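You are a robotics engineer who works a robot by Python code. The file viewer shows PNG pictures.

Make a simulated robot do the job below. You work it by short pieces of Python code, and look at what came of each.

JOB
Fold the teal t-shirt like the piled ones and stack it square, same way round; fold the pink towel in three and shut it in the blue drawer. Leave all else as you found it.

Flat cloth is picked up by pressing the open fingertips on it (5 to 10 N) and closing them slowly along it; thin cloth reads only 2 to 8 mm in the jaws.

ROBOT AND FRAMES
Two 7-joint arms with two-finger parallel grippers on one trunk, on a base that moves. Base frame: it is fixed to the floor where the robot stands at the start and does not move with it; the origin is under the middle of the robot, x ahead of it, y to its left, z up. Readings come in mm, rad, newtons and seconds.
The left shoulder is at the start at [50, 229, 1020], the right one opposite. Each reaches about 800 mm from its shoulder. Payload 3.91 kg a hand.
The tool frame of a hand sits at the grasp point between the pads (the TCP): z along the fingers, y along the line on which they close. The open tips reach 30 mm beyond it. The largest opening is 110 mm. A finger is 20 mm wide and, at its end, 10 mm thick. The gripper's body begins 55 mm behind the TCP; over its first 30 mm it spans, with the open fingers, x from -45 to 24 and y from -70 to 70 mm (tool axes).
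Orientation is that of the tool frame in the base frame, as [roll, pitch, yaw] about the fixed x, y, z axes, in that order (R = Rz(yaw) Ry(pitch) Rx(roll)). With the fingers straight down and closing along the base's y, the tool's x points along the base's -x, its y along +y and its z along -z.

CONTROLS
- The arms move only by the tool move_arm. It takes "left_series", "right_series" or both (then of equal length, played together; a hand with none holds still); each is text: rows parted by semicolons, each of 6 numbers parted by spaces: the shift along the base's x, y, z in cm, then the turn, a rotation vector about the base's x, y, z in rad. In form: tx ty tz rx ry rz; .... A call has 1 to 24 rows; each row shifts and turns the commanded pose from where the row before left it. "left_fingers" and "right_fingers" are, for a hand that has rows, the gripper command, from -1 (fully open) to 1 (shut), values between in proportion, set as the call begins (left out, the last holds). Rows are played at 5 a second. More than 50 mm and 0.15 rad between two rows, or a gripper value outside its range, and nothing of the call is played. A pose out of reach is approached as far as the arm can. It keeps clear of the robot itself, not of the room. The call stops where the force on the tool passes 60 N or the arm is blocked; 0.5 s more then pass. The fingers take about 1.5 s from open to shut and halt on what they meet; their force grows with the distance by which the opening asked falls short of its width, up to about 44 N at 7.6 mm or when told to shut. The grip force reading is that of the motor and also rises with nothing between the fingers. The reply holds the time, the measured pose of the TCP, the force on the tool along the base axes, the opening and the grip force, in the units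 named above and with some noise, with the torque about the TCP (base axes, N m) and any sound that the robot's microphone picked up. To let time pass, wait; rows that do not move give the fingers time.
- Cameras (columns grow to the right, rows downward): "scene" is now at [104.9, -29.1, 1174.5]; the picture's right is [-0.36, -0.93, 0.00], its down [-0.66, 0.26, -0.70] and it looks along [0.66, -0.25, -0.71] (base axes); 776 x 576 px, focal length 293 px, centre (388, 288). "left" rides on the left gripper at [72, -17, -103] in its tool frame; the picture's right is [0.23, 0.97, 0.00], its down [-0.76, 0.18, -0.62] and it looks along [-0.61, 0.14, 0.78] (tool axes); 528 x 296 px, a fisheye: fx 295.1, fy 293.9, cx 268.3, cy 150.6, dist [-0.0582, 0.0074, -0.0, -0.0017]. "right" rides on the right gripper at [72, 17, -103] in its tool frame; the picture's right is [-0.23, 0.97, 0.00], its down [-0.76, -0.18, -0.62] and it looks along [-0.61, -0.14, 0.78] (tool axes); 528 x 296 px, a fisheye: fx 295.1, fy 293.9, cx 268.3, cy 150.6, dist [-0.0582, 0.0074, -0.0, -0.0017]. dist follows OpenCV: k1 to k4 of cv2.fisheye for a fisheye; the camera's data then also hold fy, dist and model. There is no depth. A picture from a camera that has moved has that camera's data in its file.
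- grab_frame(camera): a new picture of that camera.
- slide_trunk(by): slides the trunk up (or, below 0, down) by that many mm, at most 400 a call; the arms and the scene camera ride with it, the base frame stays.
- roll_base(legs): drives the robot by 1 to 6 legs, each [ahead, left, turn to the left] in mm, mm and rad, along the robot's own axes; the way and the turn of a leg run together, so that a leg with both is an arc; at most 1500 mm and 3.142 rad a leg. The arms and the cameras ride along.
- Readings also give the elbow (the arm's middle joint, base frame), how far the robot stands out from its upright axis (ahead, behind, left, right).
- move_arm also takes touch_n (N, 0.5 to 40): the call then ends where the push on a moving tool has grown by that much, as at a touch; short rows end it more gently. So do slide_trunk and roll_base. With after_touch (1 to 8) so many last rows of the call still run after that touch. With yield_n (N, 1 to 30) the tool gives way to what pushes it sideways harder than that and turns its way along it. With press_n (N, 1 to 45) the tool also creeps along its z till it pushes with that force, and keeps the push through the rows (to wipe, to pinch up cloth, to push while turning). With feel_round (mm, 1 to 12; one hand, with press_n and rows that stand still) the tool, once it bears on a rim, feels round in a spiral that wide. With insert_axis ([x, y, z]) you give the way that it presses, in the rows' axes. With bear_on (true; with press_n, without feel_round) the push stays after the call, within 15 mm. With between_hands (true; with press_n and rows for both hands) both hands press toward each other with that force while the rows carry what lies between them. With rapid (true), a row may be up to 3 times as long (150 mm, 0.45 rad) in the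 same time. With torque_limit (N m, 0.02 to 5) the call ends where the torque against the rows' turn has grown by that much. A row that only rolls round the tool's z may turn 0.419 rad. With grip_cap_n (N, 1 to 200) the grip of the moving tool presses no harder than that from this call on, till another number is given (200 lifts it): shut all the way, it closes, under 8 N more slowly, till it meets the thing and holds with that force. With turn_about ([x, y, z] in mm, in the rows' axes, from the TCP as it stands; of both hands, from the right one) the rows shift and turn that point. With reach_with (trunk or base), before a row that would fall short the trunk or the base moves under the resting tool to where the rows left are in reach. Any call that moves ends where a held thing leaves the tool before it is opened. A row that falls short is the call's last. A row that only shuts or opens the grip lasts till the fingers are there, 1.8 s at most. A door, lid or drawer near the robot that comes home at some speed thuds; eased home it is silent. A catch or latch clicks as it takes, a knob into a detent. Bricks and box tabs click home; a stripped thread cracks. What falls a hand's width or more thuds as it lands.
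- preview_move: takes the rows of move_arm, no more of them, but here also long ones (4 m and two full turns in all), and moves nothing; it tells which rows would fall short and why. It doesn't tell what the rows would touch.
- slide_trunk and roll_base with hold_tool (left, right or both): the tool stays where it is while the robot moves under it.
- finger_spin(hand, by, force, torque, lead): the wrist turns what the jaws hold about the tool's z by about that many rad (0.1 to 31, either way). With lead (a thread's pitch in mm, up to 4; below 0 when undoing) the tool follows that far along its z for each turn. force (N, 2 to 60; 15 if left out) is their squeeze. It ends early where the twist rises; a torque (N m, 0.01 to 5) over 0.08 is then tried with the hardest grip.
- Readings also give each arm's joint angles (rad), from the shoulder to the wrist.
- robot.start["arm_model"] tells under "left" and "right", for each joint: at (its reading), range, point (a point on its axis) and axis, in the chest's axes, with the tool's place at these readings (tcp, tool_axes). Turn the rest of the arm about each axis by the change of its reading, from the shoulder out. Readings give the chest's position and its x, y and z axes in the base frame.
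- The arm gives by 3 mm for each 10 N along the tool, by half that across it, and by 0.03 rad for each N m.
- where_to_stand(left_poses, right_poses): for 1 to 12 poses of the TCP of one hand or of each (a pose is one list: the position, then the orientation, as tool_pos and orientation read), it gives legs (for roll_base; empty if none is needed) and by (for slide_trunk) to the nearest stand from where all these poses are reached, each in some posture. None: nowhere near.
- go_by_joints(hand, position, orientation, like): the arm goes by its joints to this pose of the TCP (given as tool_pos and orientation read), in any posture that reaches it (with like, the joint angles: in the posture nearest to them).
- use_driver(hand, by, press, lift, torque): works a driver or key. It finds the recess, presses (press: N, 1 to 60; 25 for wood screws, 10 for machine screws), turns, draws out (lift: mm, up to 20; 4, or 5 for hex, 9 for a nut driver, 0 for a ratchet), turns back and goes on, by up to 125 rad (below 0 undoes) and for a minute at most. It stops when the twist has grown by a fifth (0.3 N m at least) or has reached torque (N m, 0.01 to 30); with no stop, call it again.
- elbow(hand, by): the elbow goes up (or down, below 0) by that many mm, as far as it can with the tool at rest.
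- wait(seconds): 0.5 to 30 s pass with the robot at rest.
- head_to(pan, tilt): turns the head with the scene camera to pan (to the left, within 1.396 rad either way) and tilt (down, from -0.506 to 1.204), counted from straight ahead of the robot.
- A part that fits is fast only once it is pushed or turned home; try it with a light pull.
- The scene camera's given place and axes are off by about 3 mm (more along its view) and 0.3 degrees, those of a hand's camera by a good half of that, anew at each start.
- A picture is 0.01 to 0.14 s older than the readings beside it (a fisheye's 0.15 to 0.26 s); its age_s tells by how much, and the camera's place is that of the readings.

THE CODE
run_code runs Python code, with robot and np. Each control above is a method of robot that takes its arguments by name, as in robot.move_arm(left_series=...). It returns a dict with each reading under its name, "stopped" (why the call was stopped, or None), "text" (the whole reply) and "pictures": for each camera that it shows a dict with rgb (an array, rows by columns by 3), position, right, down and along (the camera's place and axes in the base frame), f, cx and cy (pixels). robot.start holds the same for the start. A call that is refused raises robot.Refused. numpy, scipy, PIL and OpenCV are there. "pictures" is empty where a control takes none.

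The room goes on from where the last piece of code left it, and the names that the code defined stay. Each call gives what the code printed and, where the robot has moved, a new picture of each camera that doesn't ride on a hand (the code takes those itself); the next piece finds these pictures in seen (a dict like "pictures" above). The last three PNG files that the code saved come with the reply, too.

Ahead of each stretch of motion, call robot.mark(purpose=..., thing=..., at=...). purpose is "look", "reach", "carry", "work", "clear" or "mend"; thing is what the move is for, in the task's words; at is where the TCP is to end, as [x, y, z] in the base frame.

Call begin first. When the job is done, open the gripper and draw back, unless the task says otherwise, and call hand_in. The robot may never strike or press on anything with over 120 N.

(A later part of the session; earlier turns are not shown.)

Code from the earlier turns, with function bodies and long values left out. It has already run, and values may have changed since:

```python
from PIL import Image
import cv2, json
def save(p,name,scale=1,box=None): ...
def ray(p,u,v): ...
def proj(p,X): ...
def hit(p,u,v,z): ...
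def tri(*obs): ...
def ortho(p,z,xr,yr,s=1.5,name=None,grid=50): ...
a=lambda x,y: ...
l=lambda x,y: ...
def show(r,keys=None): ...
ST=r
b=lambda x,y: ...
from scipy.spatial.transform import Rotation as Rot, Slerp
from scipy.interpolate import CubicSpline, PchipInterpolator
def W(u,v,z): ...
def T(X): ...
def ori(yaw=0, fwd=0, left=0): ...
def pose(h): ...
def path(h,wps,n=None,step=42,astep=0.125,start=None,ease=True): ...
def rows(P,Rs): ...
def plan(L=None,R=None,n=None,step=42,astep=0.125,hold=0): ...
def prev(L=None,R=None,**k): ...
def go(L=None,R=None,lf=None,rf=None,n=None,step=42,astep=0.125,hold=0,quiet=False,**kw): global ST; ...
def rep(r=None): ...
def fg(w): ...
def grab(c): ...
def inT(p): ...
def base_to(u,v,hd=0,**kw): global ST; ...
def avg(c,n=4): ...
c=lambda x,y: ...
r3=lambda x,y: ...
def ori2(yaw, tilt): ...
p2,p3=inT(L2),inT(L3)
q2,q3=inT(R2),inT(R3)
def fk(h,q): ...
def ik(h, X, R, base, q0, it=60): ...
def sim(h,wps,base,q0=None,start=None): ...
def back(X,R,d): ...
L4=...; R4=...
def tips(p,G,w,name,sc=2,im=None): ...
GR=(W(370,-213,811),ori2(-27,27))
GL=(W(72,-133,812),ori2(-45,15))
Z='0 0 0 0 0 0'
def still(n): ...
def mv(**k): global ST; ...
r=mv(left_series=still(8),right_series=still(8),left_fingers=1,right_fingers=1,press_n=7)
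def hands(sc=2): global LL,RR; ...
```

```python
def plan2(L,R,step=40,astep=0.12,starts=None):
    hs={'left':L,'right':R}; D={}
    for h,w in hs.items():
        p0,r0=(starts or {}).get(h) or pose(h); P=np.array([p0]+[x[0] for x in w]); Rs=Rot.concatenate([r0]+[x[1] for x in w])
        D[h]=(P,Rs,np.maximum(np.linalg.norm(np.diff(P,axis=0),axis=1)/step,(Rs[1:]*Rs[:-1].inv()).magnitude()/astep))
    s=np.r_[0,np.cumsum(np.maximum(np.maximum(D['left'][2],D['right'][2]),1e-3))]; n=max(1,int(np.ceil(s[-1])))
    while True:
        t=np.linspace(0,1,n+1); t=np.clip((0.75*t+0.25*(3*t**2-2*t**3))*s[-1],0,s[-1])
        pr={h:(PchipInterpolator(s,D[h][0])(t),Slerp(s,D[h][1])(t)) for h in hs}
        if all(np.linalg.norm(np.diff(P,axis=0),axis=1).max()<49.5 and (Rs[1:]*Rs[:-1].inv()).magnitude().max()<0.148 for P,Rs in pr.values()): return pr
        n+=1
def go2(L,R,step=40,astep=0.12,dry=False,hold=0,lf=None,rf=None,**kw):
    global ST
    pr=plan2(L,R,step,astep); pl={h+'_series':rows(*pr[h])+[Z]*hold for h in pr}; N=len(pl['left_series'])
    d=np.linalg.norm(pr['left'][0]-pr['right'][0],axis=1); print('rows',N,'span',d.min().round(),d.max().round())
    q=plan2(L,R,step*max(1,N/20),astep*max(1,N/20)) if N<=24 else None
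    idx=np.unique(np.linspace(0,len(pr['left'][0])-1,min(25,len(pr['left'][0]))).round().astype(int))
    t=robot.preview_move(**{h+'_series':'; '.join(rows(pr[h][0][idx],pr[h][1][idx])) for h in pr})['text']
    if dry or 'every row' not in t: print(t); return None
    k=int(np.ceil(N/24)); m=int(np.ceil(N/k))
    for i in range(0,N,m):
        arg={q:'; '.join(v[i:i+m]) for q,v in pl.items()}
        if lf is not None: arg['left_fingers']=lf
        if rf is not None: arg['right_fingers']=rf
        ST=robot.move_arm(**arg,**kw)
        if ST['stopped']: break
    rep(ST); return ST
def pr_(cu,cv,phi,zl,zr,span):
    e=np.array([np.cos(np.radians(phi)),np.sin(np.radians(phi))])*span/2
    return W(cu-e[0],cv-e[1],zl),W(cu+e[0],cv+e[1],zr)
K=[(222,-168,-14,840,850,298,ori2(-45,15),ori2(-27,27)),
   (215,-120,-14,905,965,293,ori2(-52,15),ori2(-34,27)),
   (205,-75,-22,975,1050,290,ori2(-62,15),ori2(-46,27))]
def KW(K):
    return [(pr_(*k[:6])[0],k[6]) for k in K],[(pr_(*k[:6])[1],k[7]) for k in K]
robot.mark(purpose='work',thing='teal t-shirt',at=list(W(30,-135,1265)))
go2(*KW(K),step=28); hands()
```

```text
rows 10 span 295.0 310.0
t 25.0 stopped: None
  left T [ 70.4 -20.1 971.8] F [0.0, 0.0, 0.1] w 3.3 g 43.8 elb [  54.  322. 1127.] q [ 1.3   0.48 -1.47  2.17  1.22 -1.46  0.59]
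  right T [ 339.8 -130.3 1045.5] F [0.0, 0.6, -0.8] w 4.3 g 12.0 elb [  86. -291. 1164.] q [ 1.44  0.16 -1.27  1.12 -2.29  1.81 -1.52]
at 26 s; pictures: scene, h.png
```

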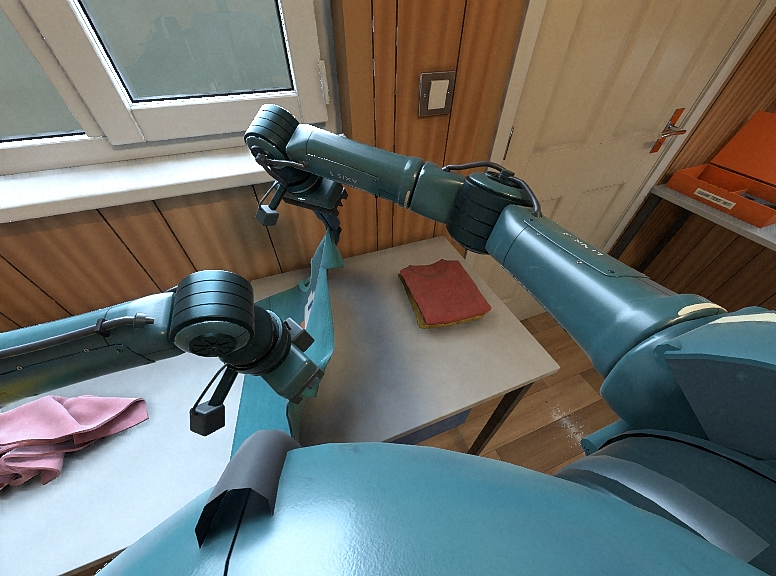

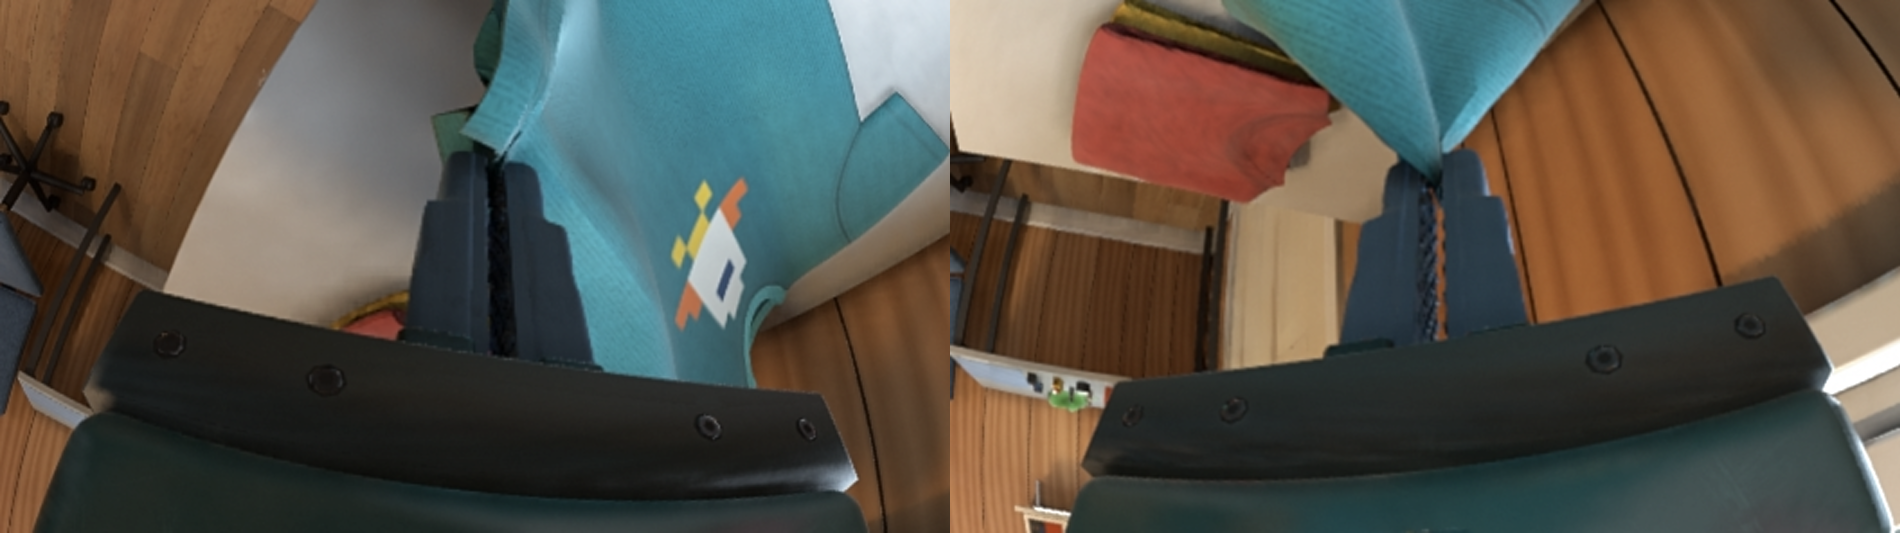

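```python
K=[(175,-25,-36,1085,1162,290,ori(-80,10,-14),ori(-62,30,-5)),
   (125,5,-58,1170,1247,290,ori(-102,12,-20),ori(-86,32,15)),
   (75,12,-78,1190,1268,290,ori(-123,14,-22),ori(-106,28,26)),
   (40,14,-90,1190,1268,290,ori(-135,15,-22),ori(-117,25,30))]
r=go2(*KW(K),step=26,astep=0.1,hold=3)
if r: hands()
```

```text
rows 22 span 299.0 301.0
t 30.2 stopped: None
  left T [  40.3  158.8 1189.6] F [-0.2, 0.0, -0.1] w 3.3 g 44.0 elb [ -86.  477. 1208.] q [ 1.53  1.18 -0.82  2.37  1.96 -1.62 -1.08]
  right T [  39.2 -131.4 1267.3] F [1.8, 1.8, -0.1] w 4.0 g 10.8 elb [  12. -463. 1239.] q [ 1.67  0.75 -0.71  2.3  -1.33  1.69  0.54]
at 33 s; pictures: scene, h.png
```

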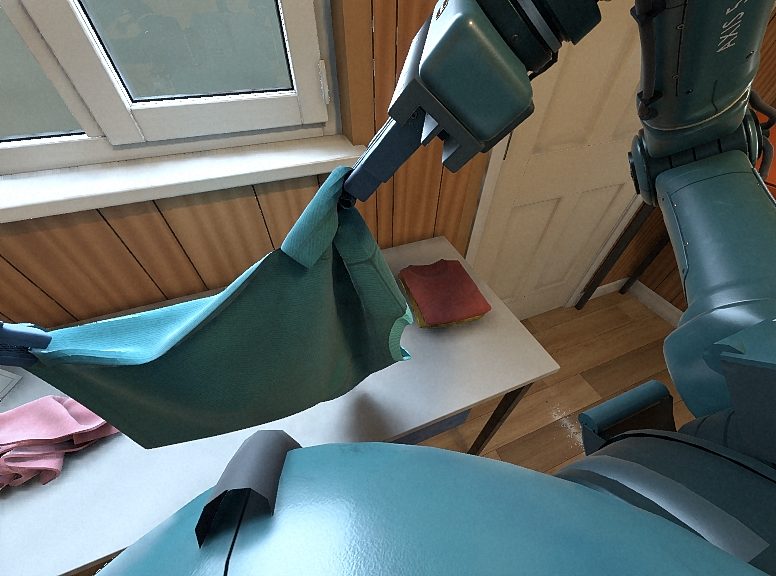

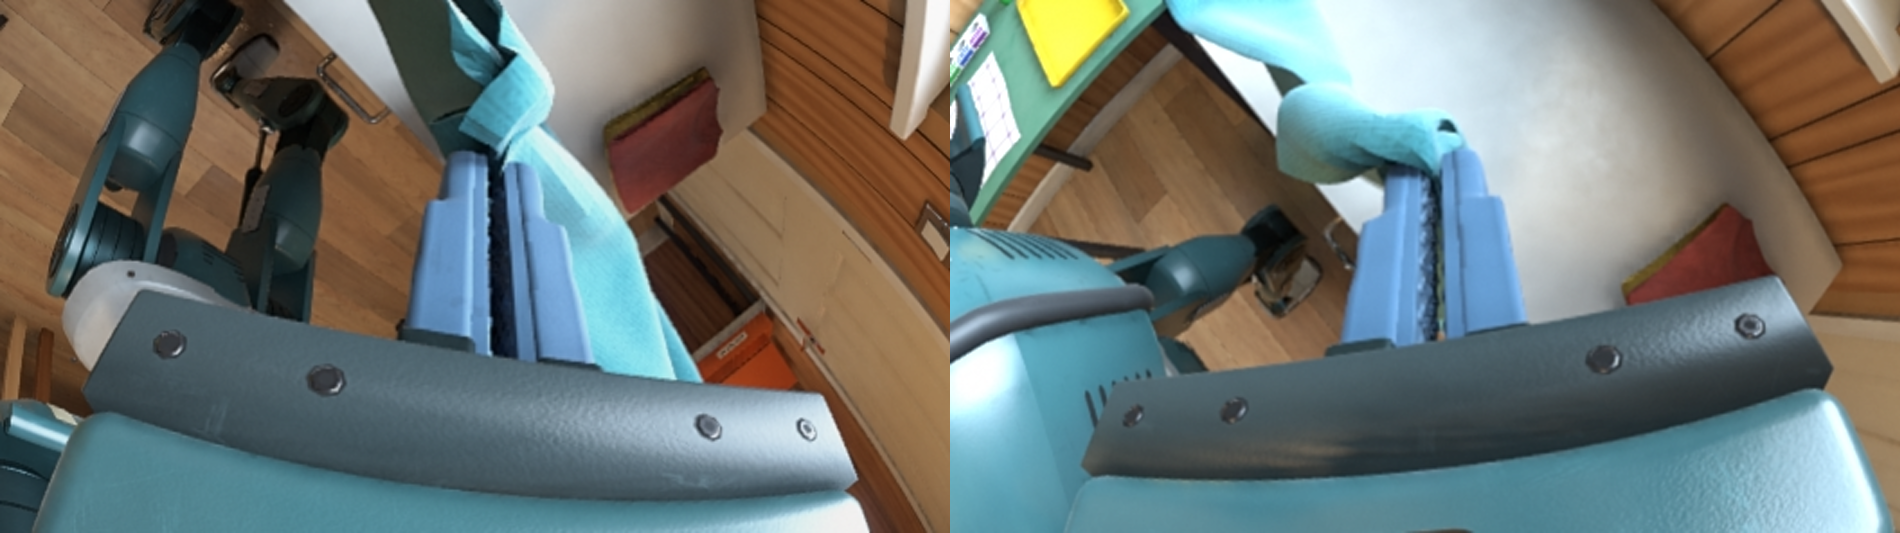

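```python
S=avg('scene',5)
def gam(im,g=0.7): return (255*(im/255.)**g).astype(np.uint8)
save(gam(S['rgb']),'a.png',3.2,(0,150,460,470))
p=inT(S)
for nm,q in [('hem low',(146,448)),('collar1',(408,313)),('collar2',(410,358)),('bottom',(310,408)),('bottom2',(350,388))]:
    o,d=ray(p,*q); print(nm,[(o+d*(u-o[0])/d[0]).round() for u in (0,40,80,120)])
```

```text
hem low [array([   0.,  124., 1046.]), array([ 40., 168., 972.]), array([ 80., 213., 897.]), array([120., 258., 823.])]
collar1 [array([   0., -147., 1131.]), array([  40., -167., 1078.]), array([  80., -188., 1024.]), array([ 120., -208.,  970.])]
collar2 [array([   0., -154., 1044.]), array([  40., -176.,  969.]), array([  80., -198.,  894.]), array([ 120., -221.,  819.])]
bottom [array([   0.,  -27., 1008.]), array([ 40., -18., 925.]), array([ 80., -10., 841.]), array([120.,  -1., 758.])]
bottom2 [array([   0.,  -77., 1022.]), array([ 40., -81., 942.]), array([ 80., -84., 862.]), array([120., -88., 782.])]
at 33 s; pictures: a.png
```

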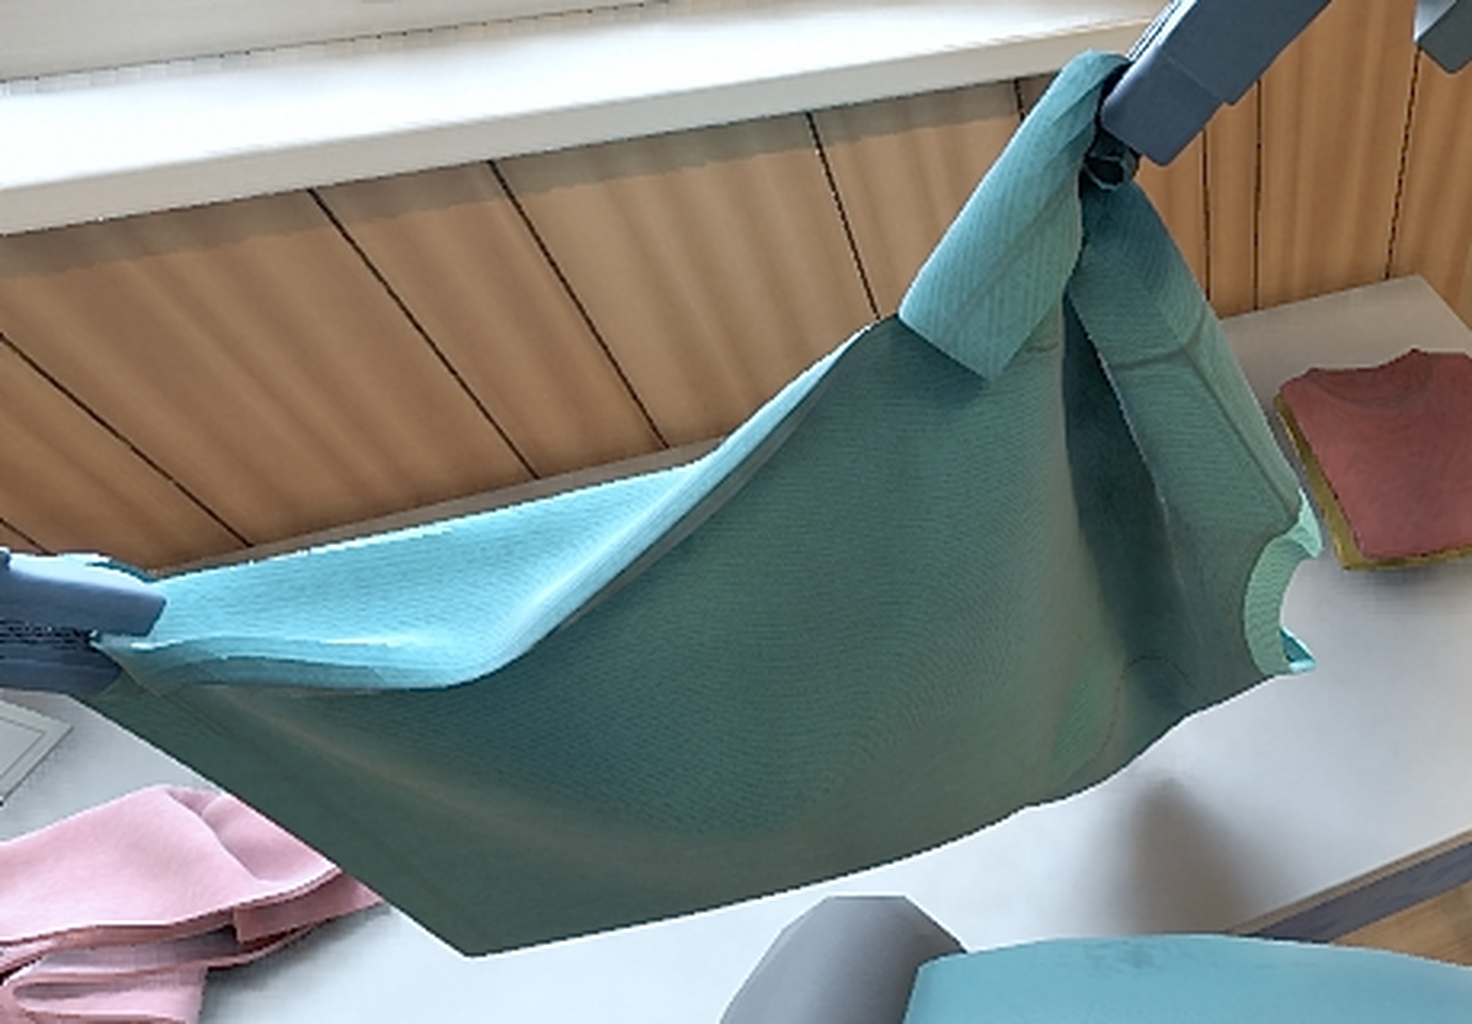

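```python
robot.mark(purpose='work',thing='teal t-shirt',at=list(W(-120,-130,1190)))
base_to(-430,-25)
pl,rl=pose('left'); prr,rr=pose('right')
go2([(pl+[0,0,-75],rl)],[(prr+[0,0,-75],rr)],step=25,hold=2)
hands(); S=avg('scene',3); save(gam(S['rgb']),'a.png',3.2,(0,150,460,470))
```

```text
base [-430.3  -25.     0. ] 0.005 [350.0, 300.0, 580.0, 500.0]
t 34.7 stopped: None
  left T [-120.5  167.  1190.2] F [-0.3, 0.2, 0.0] w 3.3 g 44.4 elb [-247.  485. 1209.] q [ 1.53  1.17 -0.82  2.37  1.96 -1.62 -1.08]
  right T [-121.6 -122.8 1268.1] F [1.5, 1.7, 0.1] w 4.0 g 11.3 elb [-148. -454. 1240.] q [ 1.68  0.74 -0.71  2.3  -1.33  1.69  0.54]
rows 5 span 300.0 300.0
t 37.1 stopped: None
  left T [-119.4  166.5 1114.5] F [-0.2, 0.0, 0.0] w 3.3 g 44.3 elb [-279.  498. 1186.] q [ 1.32  1.29 -0.89  2.5   1.76 -1.44 -1.13]
  right T [-120.7 -123.1 1192.7] F [1.6, 1.7, 0.0] w 4.0 g 10.9 elb [-165. -475. 1191.] q [ 1.47  0.84 -0.76  2.48 -1.5   1.57  0.53]
at 40 s; pictures: scene, h.png, a.png
```

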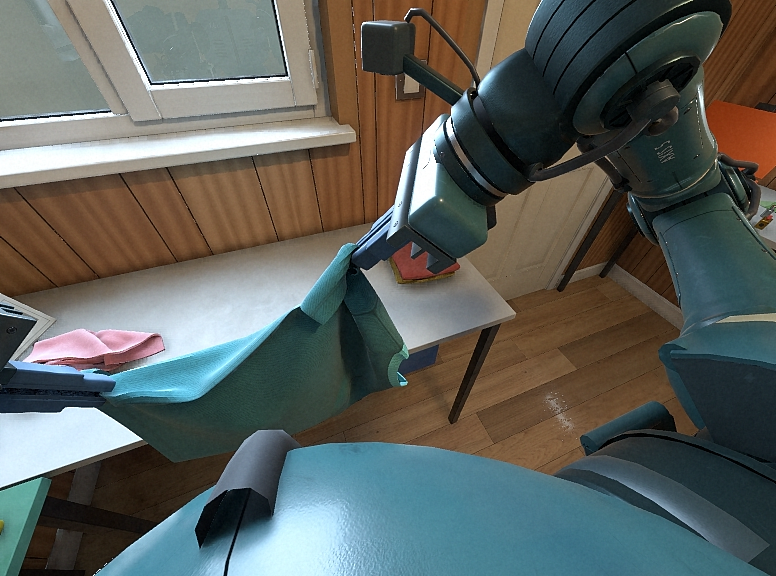

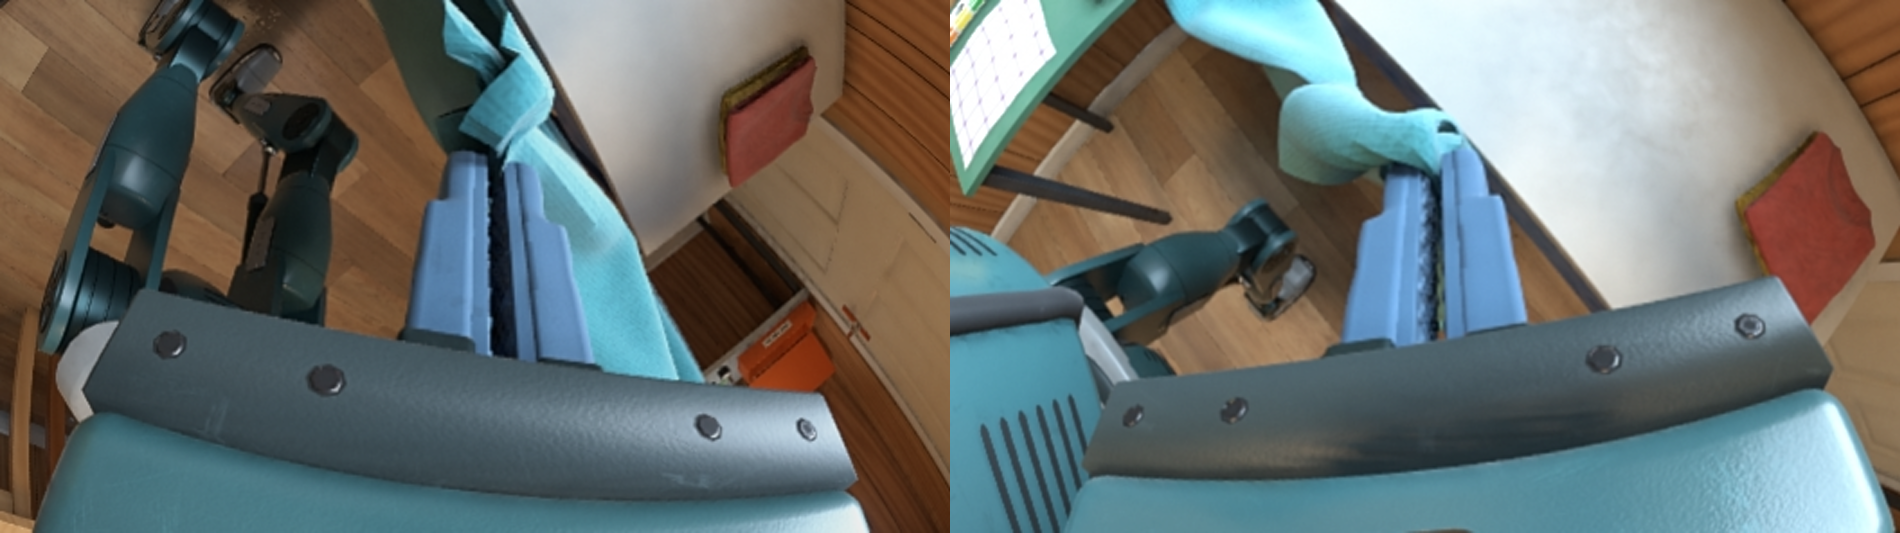

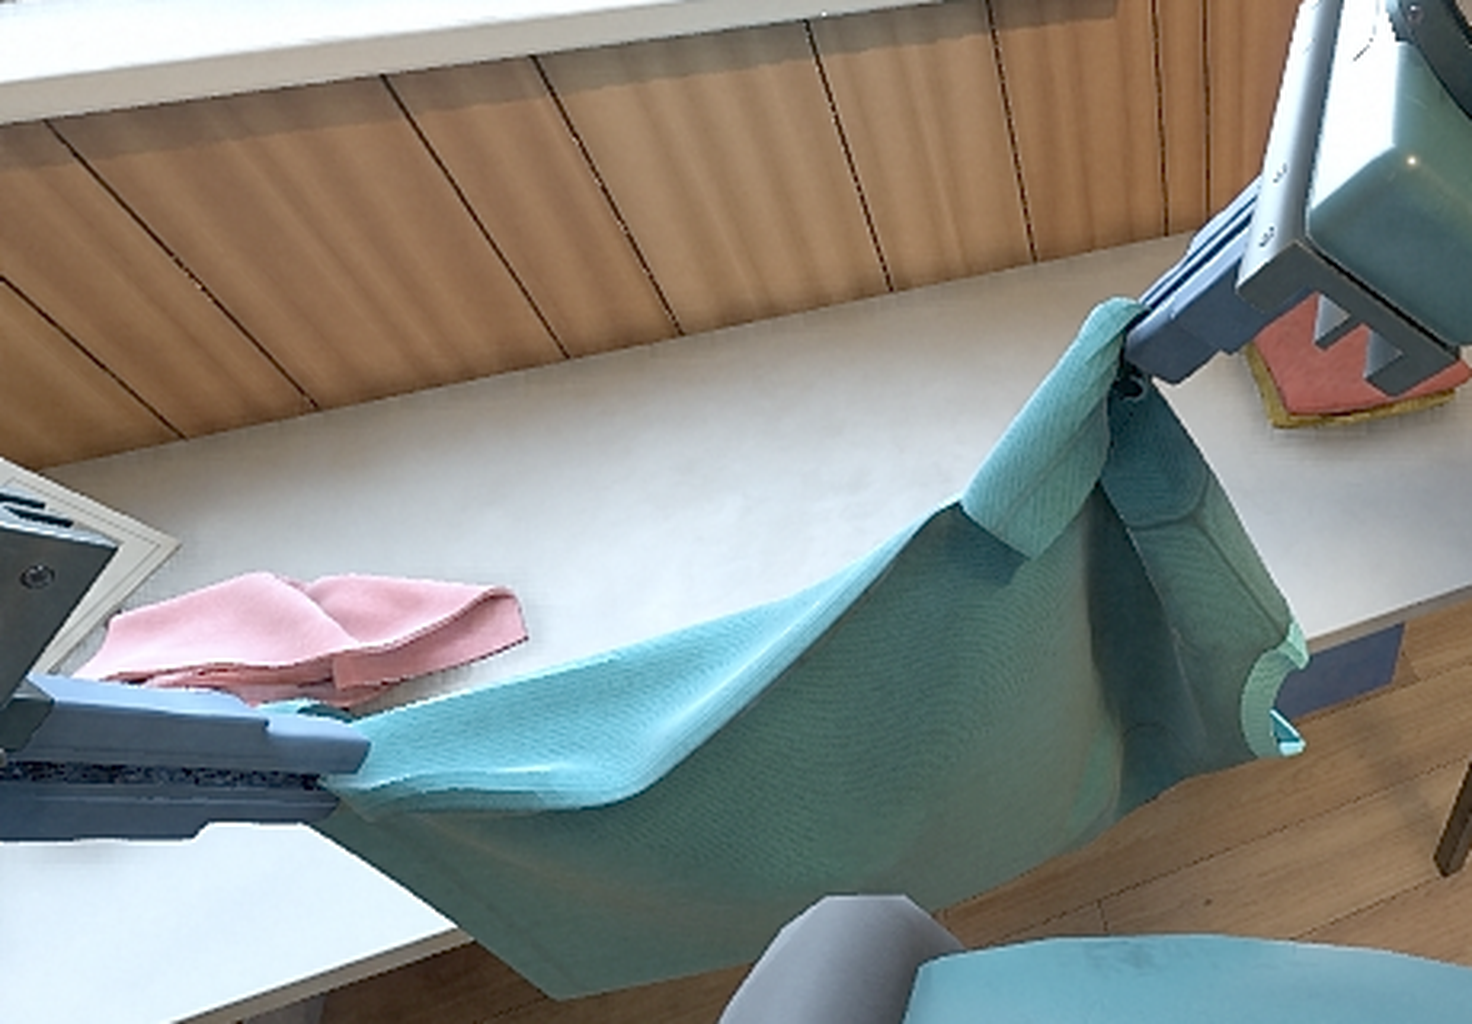

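```python
robot.mark(purpose='work',thing='teal t-shirt',at=list(W(240,-125,1050)))
base_to(-270,-25)
K=[(130,20,-90,1055,1133,292,ori(-135,20,-16),ori(-117,27,20)),
   (225,20,-90,972,1050,294,ori(-135,24,-10),ori(-117,28,10))]
r=go2(*KW(K),step=22,hold=2)
hands(); S=avg('scene',3); save(gam(S['rgb']),'a.png',3.2,(0,190,460,490))
```

```text
base [-277.   -22.4    0. ] -0.005 [350.0, 300.0, 590.0, 520.0]
t 41.3 stopped: None
  left T [  39.9  167.3 1114.3] F [-0.1, 0.0, -0.1] w 3.3 g 44.1 elb [-120.  499. 1186.] q [ 1.32  1.29 -0.89  2.5   1.76 -1.44 -1.13]
  right T [  38.3 -122.1 1192.9] F [1.7, 1.7, 0.0] w 4.0 g 11.1 elb [  -6. -474. 1192.] q [ 1.47  0.84 -0.76  2.48 -1.5   1.58  0.54]
rows 13 span 300.0 304.0
t 45.5 stopped: None
  left T [223.3 167.  973. ] F [-0.3, -0.1, -0.1] w 3.0 g 44.5 elb [ -34.  438. 1115.] q [ 1.11  0.91 -1.19  1.96  1.06 -1.31 -1.35]
  right T [ 223.6 -126.7 1050.1] F [1.2, 1.4, 0.0] w 4.0 g 11.1 elb [  25. -428. 1136.] q [ 1.29  0.66 -1.19  1.98 -2.1   1.51  0.1 ]
at 46 s; pictures: scene, h.png, a.png
```

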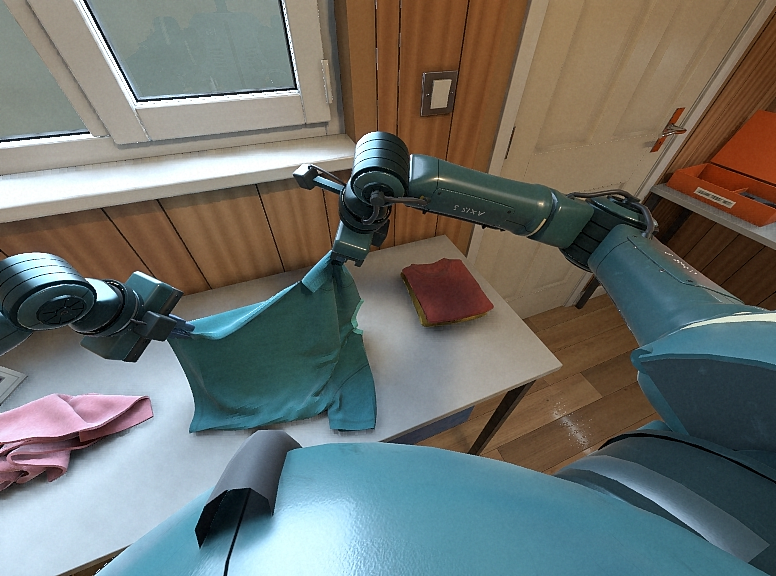

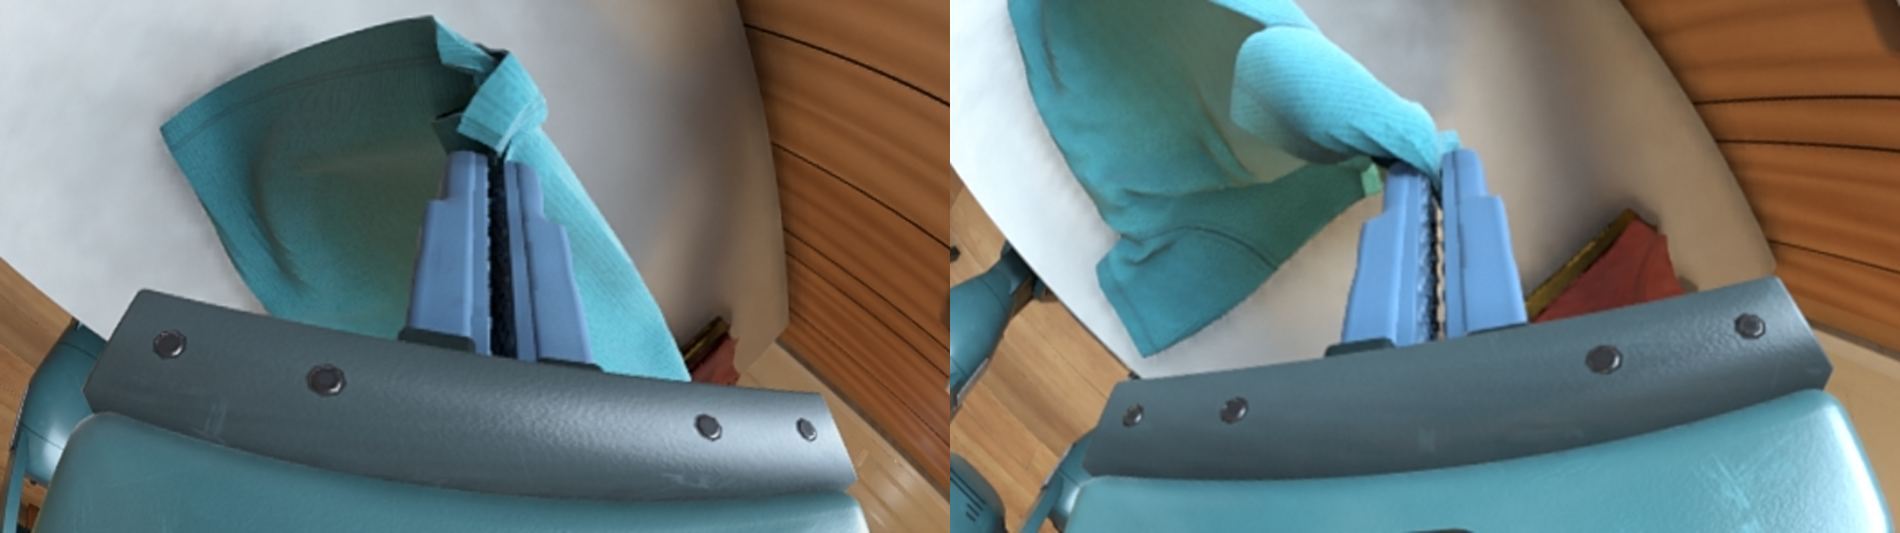

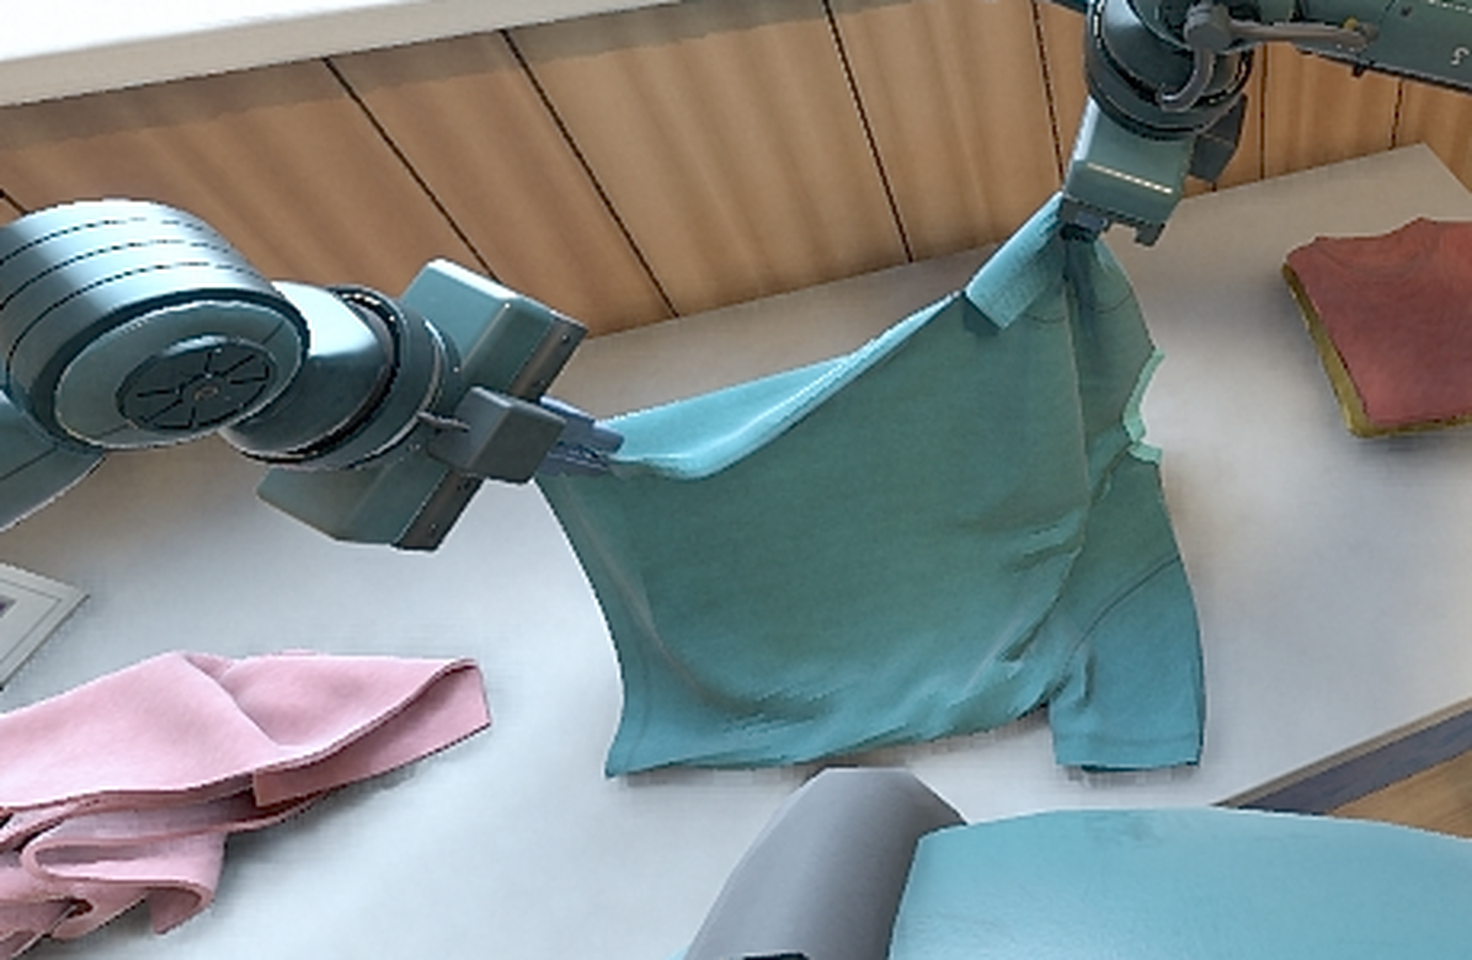

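```python
ortho(inT(S),780,(-50,540),(-560,420),1.5,'o.png',50);
```

```text
at 46 s; pictures: o.png
```

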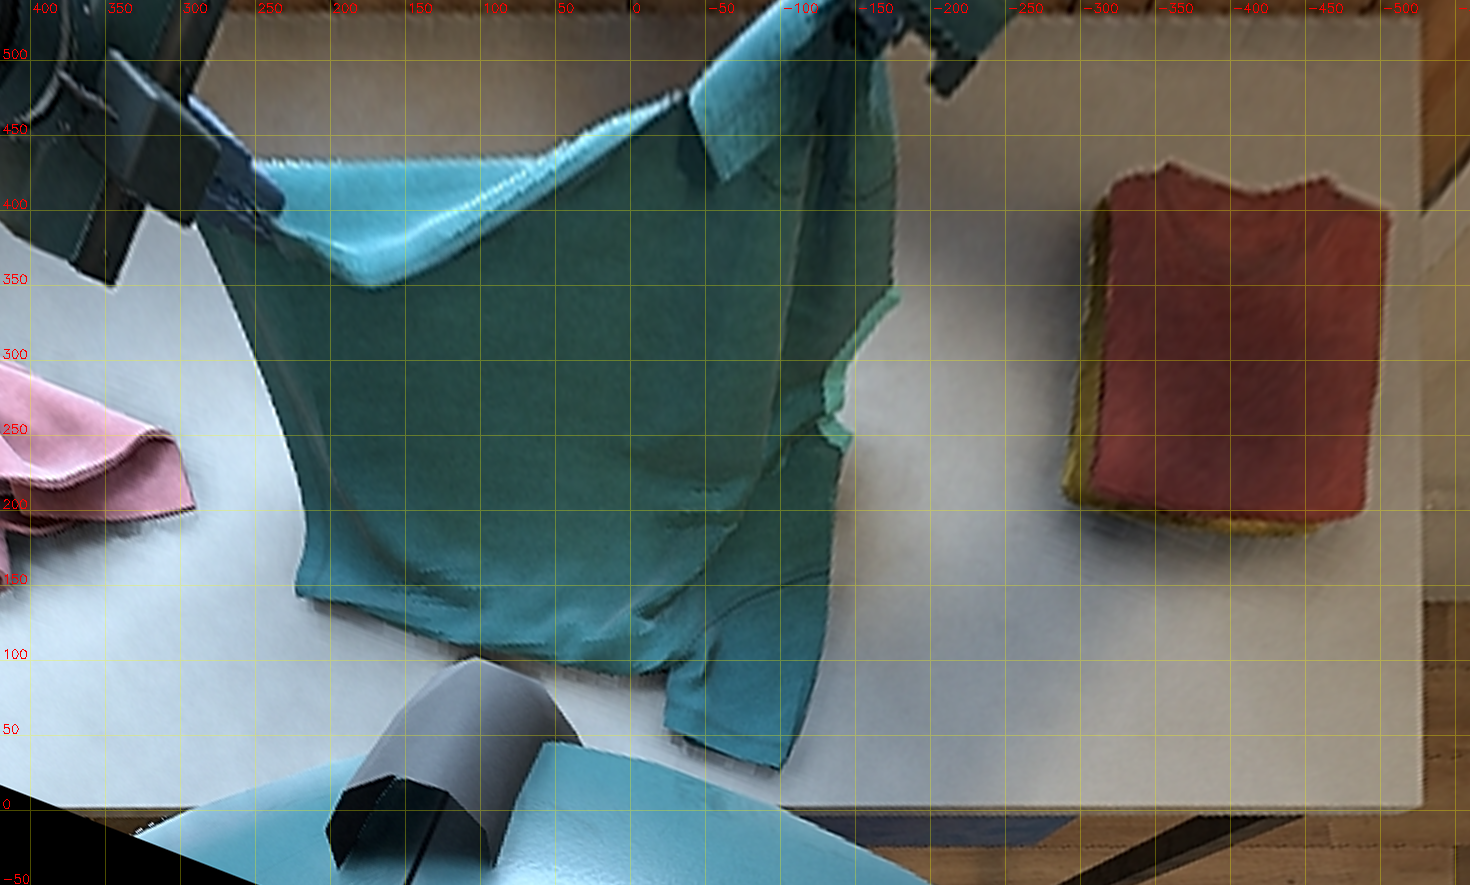

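```python
def tp(u,v,h,R): return (W(u,v,779+h)-R.apply([0,0,29]),R)
def tipT(h): p,R=pose(h); return T(p+R.apply([0,0,29]))-[0,0,779]
print(tipT('left').round(),tipT('right').round())
Lw=[tp(315,168,92,ori(-135,30,-5)),tp(396,188,16,ori(-135,32,0))]
Rw=[tp(325,-122,162,ori(-117,33,5)),tp(418,-104,80,ori(-117,38,0))]
r=go2(Lw,Rw,step=20,hold=2)
def look(z=780,xr=(-50,540),yr=(-560,420),s=1.5,g=0.8):
    global S
    S=avg('scene',4); q=dict(inT(S)); q['rgb']=gam(S['rgb'],g); ortho(q,z,xr,yr,s,'o.png',50)
hands(); look()
```

```text
[235. 162. 168.] [ 237. -122.  246.]
rows 15 span 299.0 304.0
t 49.5 stopped: None
  left T [381.3 188.1 819.3] F [-0.5, -0.2, 0.7] w 3.0 g 44.3 elb [  27.  330. 1060.] q [ 1.04  0.48 -1.34  1.05  0.79 -0.87 -1.6 ]
  right T [ 400.2 -104.5  881.7] F [0.9, 1.7, -0.2] w 4.0 g 10.5 elb [  61. -300. 1081.] q [ 1.17  0.22 -1.39  1.   -2.49  1.   -0.12]
at 50 s; pictures: scene, h.png, o.png
```

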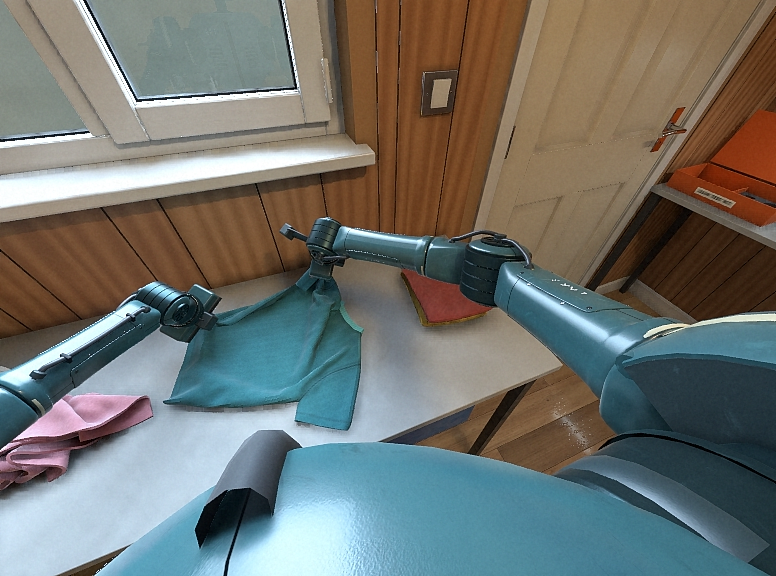

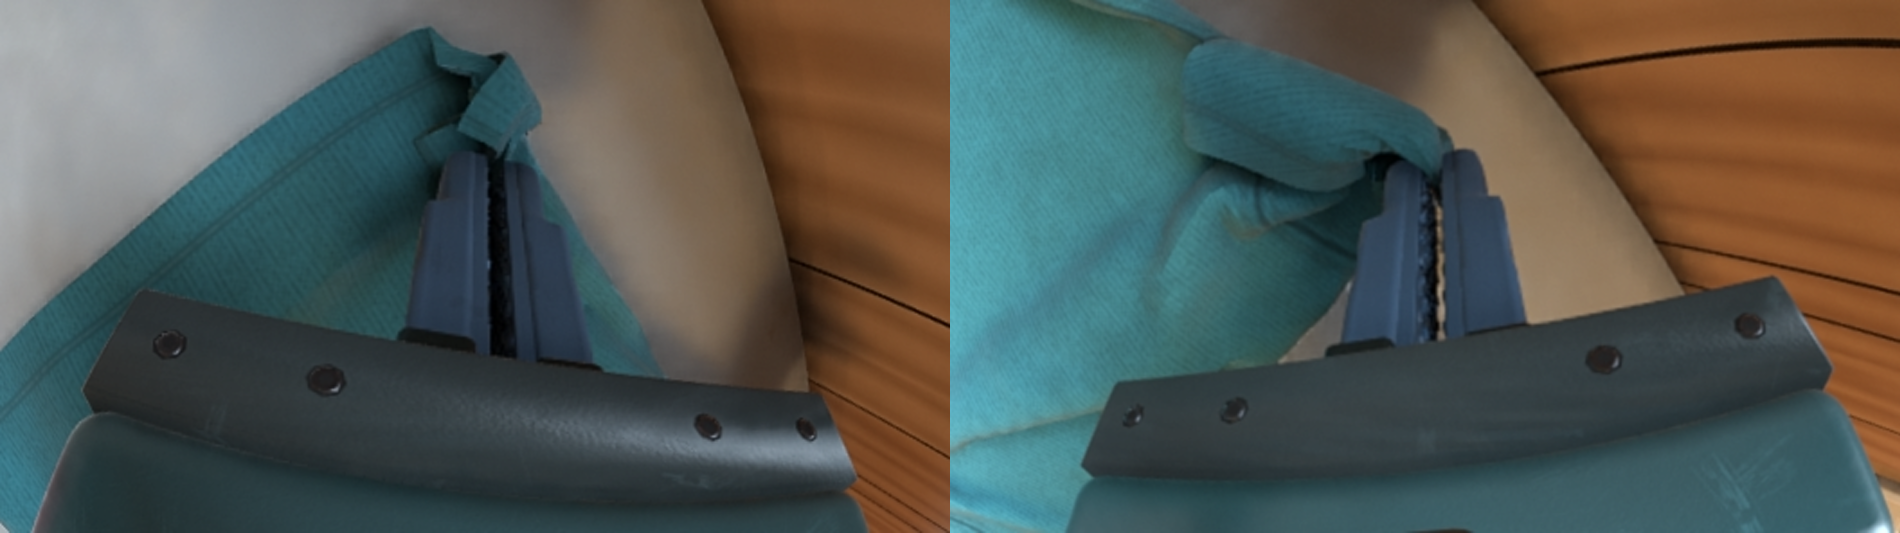

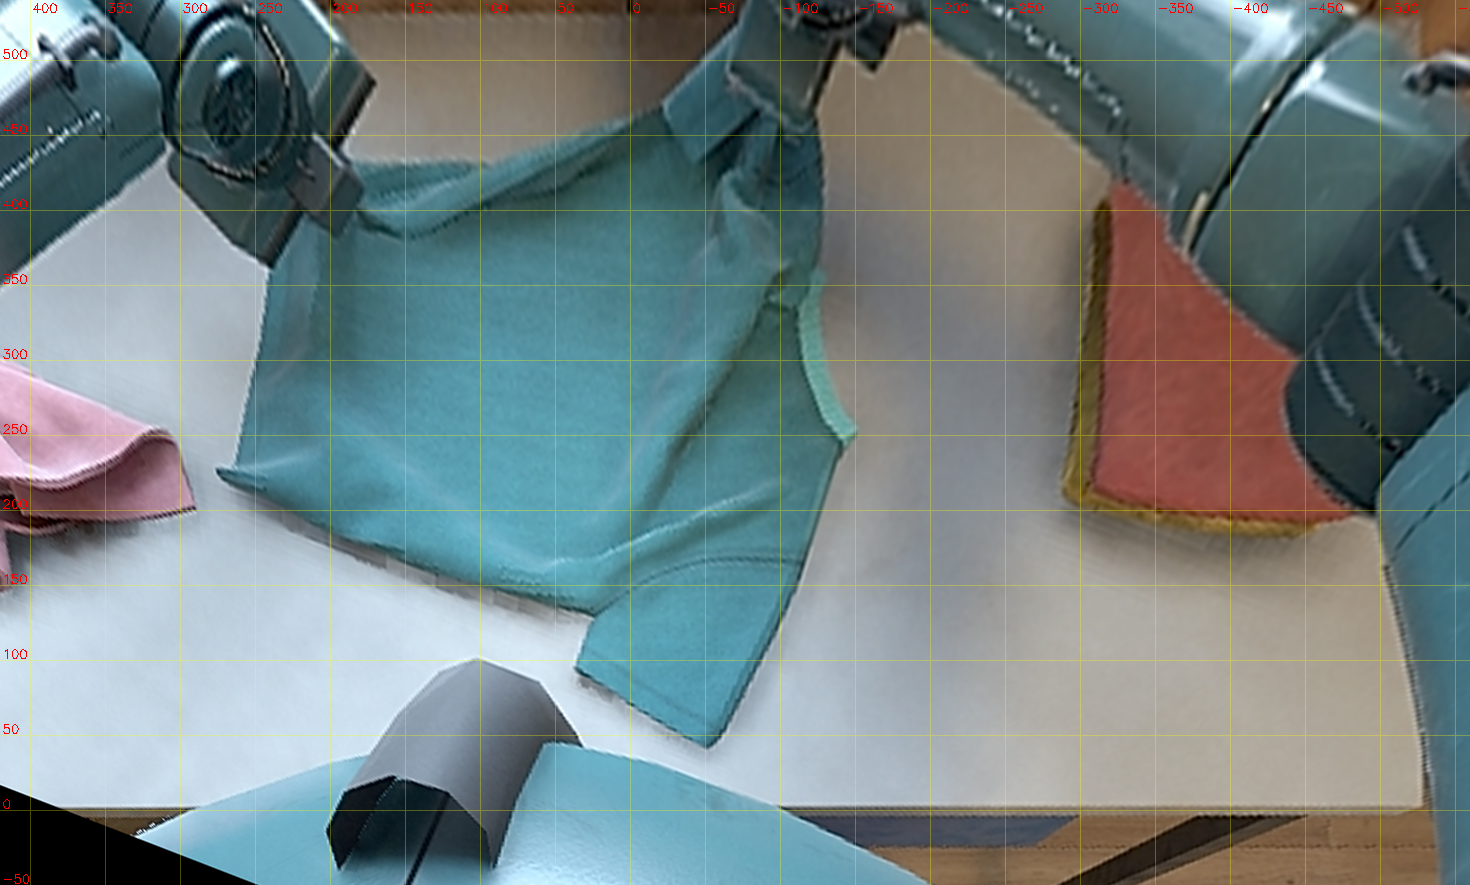

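```python
S=avg('scene',10)
def enh(im,lo=1,hi=99.5):
    lab=cv2.cvtColor(im,cv2.COLOR_RGB2LAB); lab[...,0]=cv2.createCLAHE(3.0,(3,3)).apply(lab[...,0]); return cv2.cvtColor(lab,cv2.COLOR_LAB2RGB)
save(enh(S['rgb'][255:445,145:385].copy()),'a.png',6)
LL=avg('left',6); RR=avg('right',6); save(enh(LL['rgb']),'l.png',3); save(enh(RR['rgb']),'r.png',3)
```

```text
at 50 s; pictures: a.png, l.png, r.png
```

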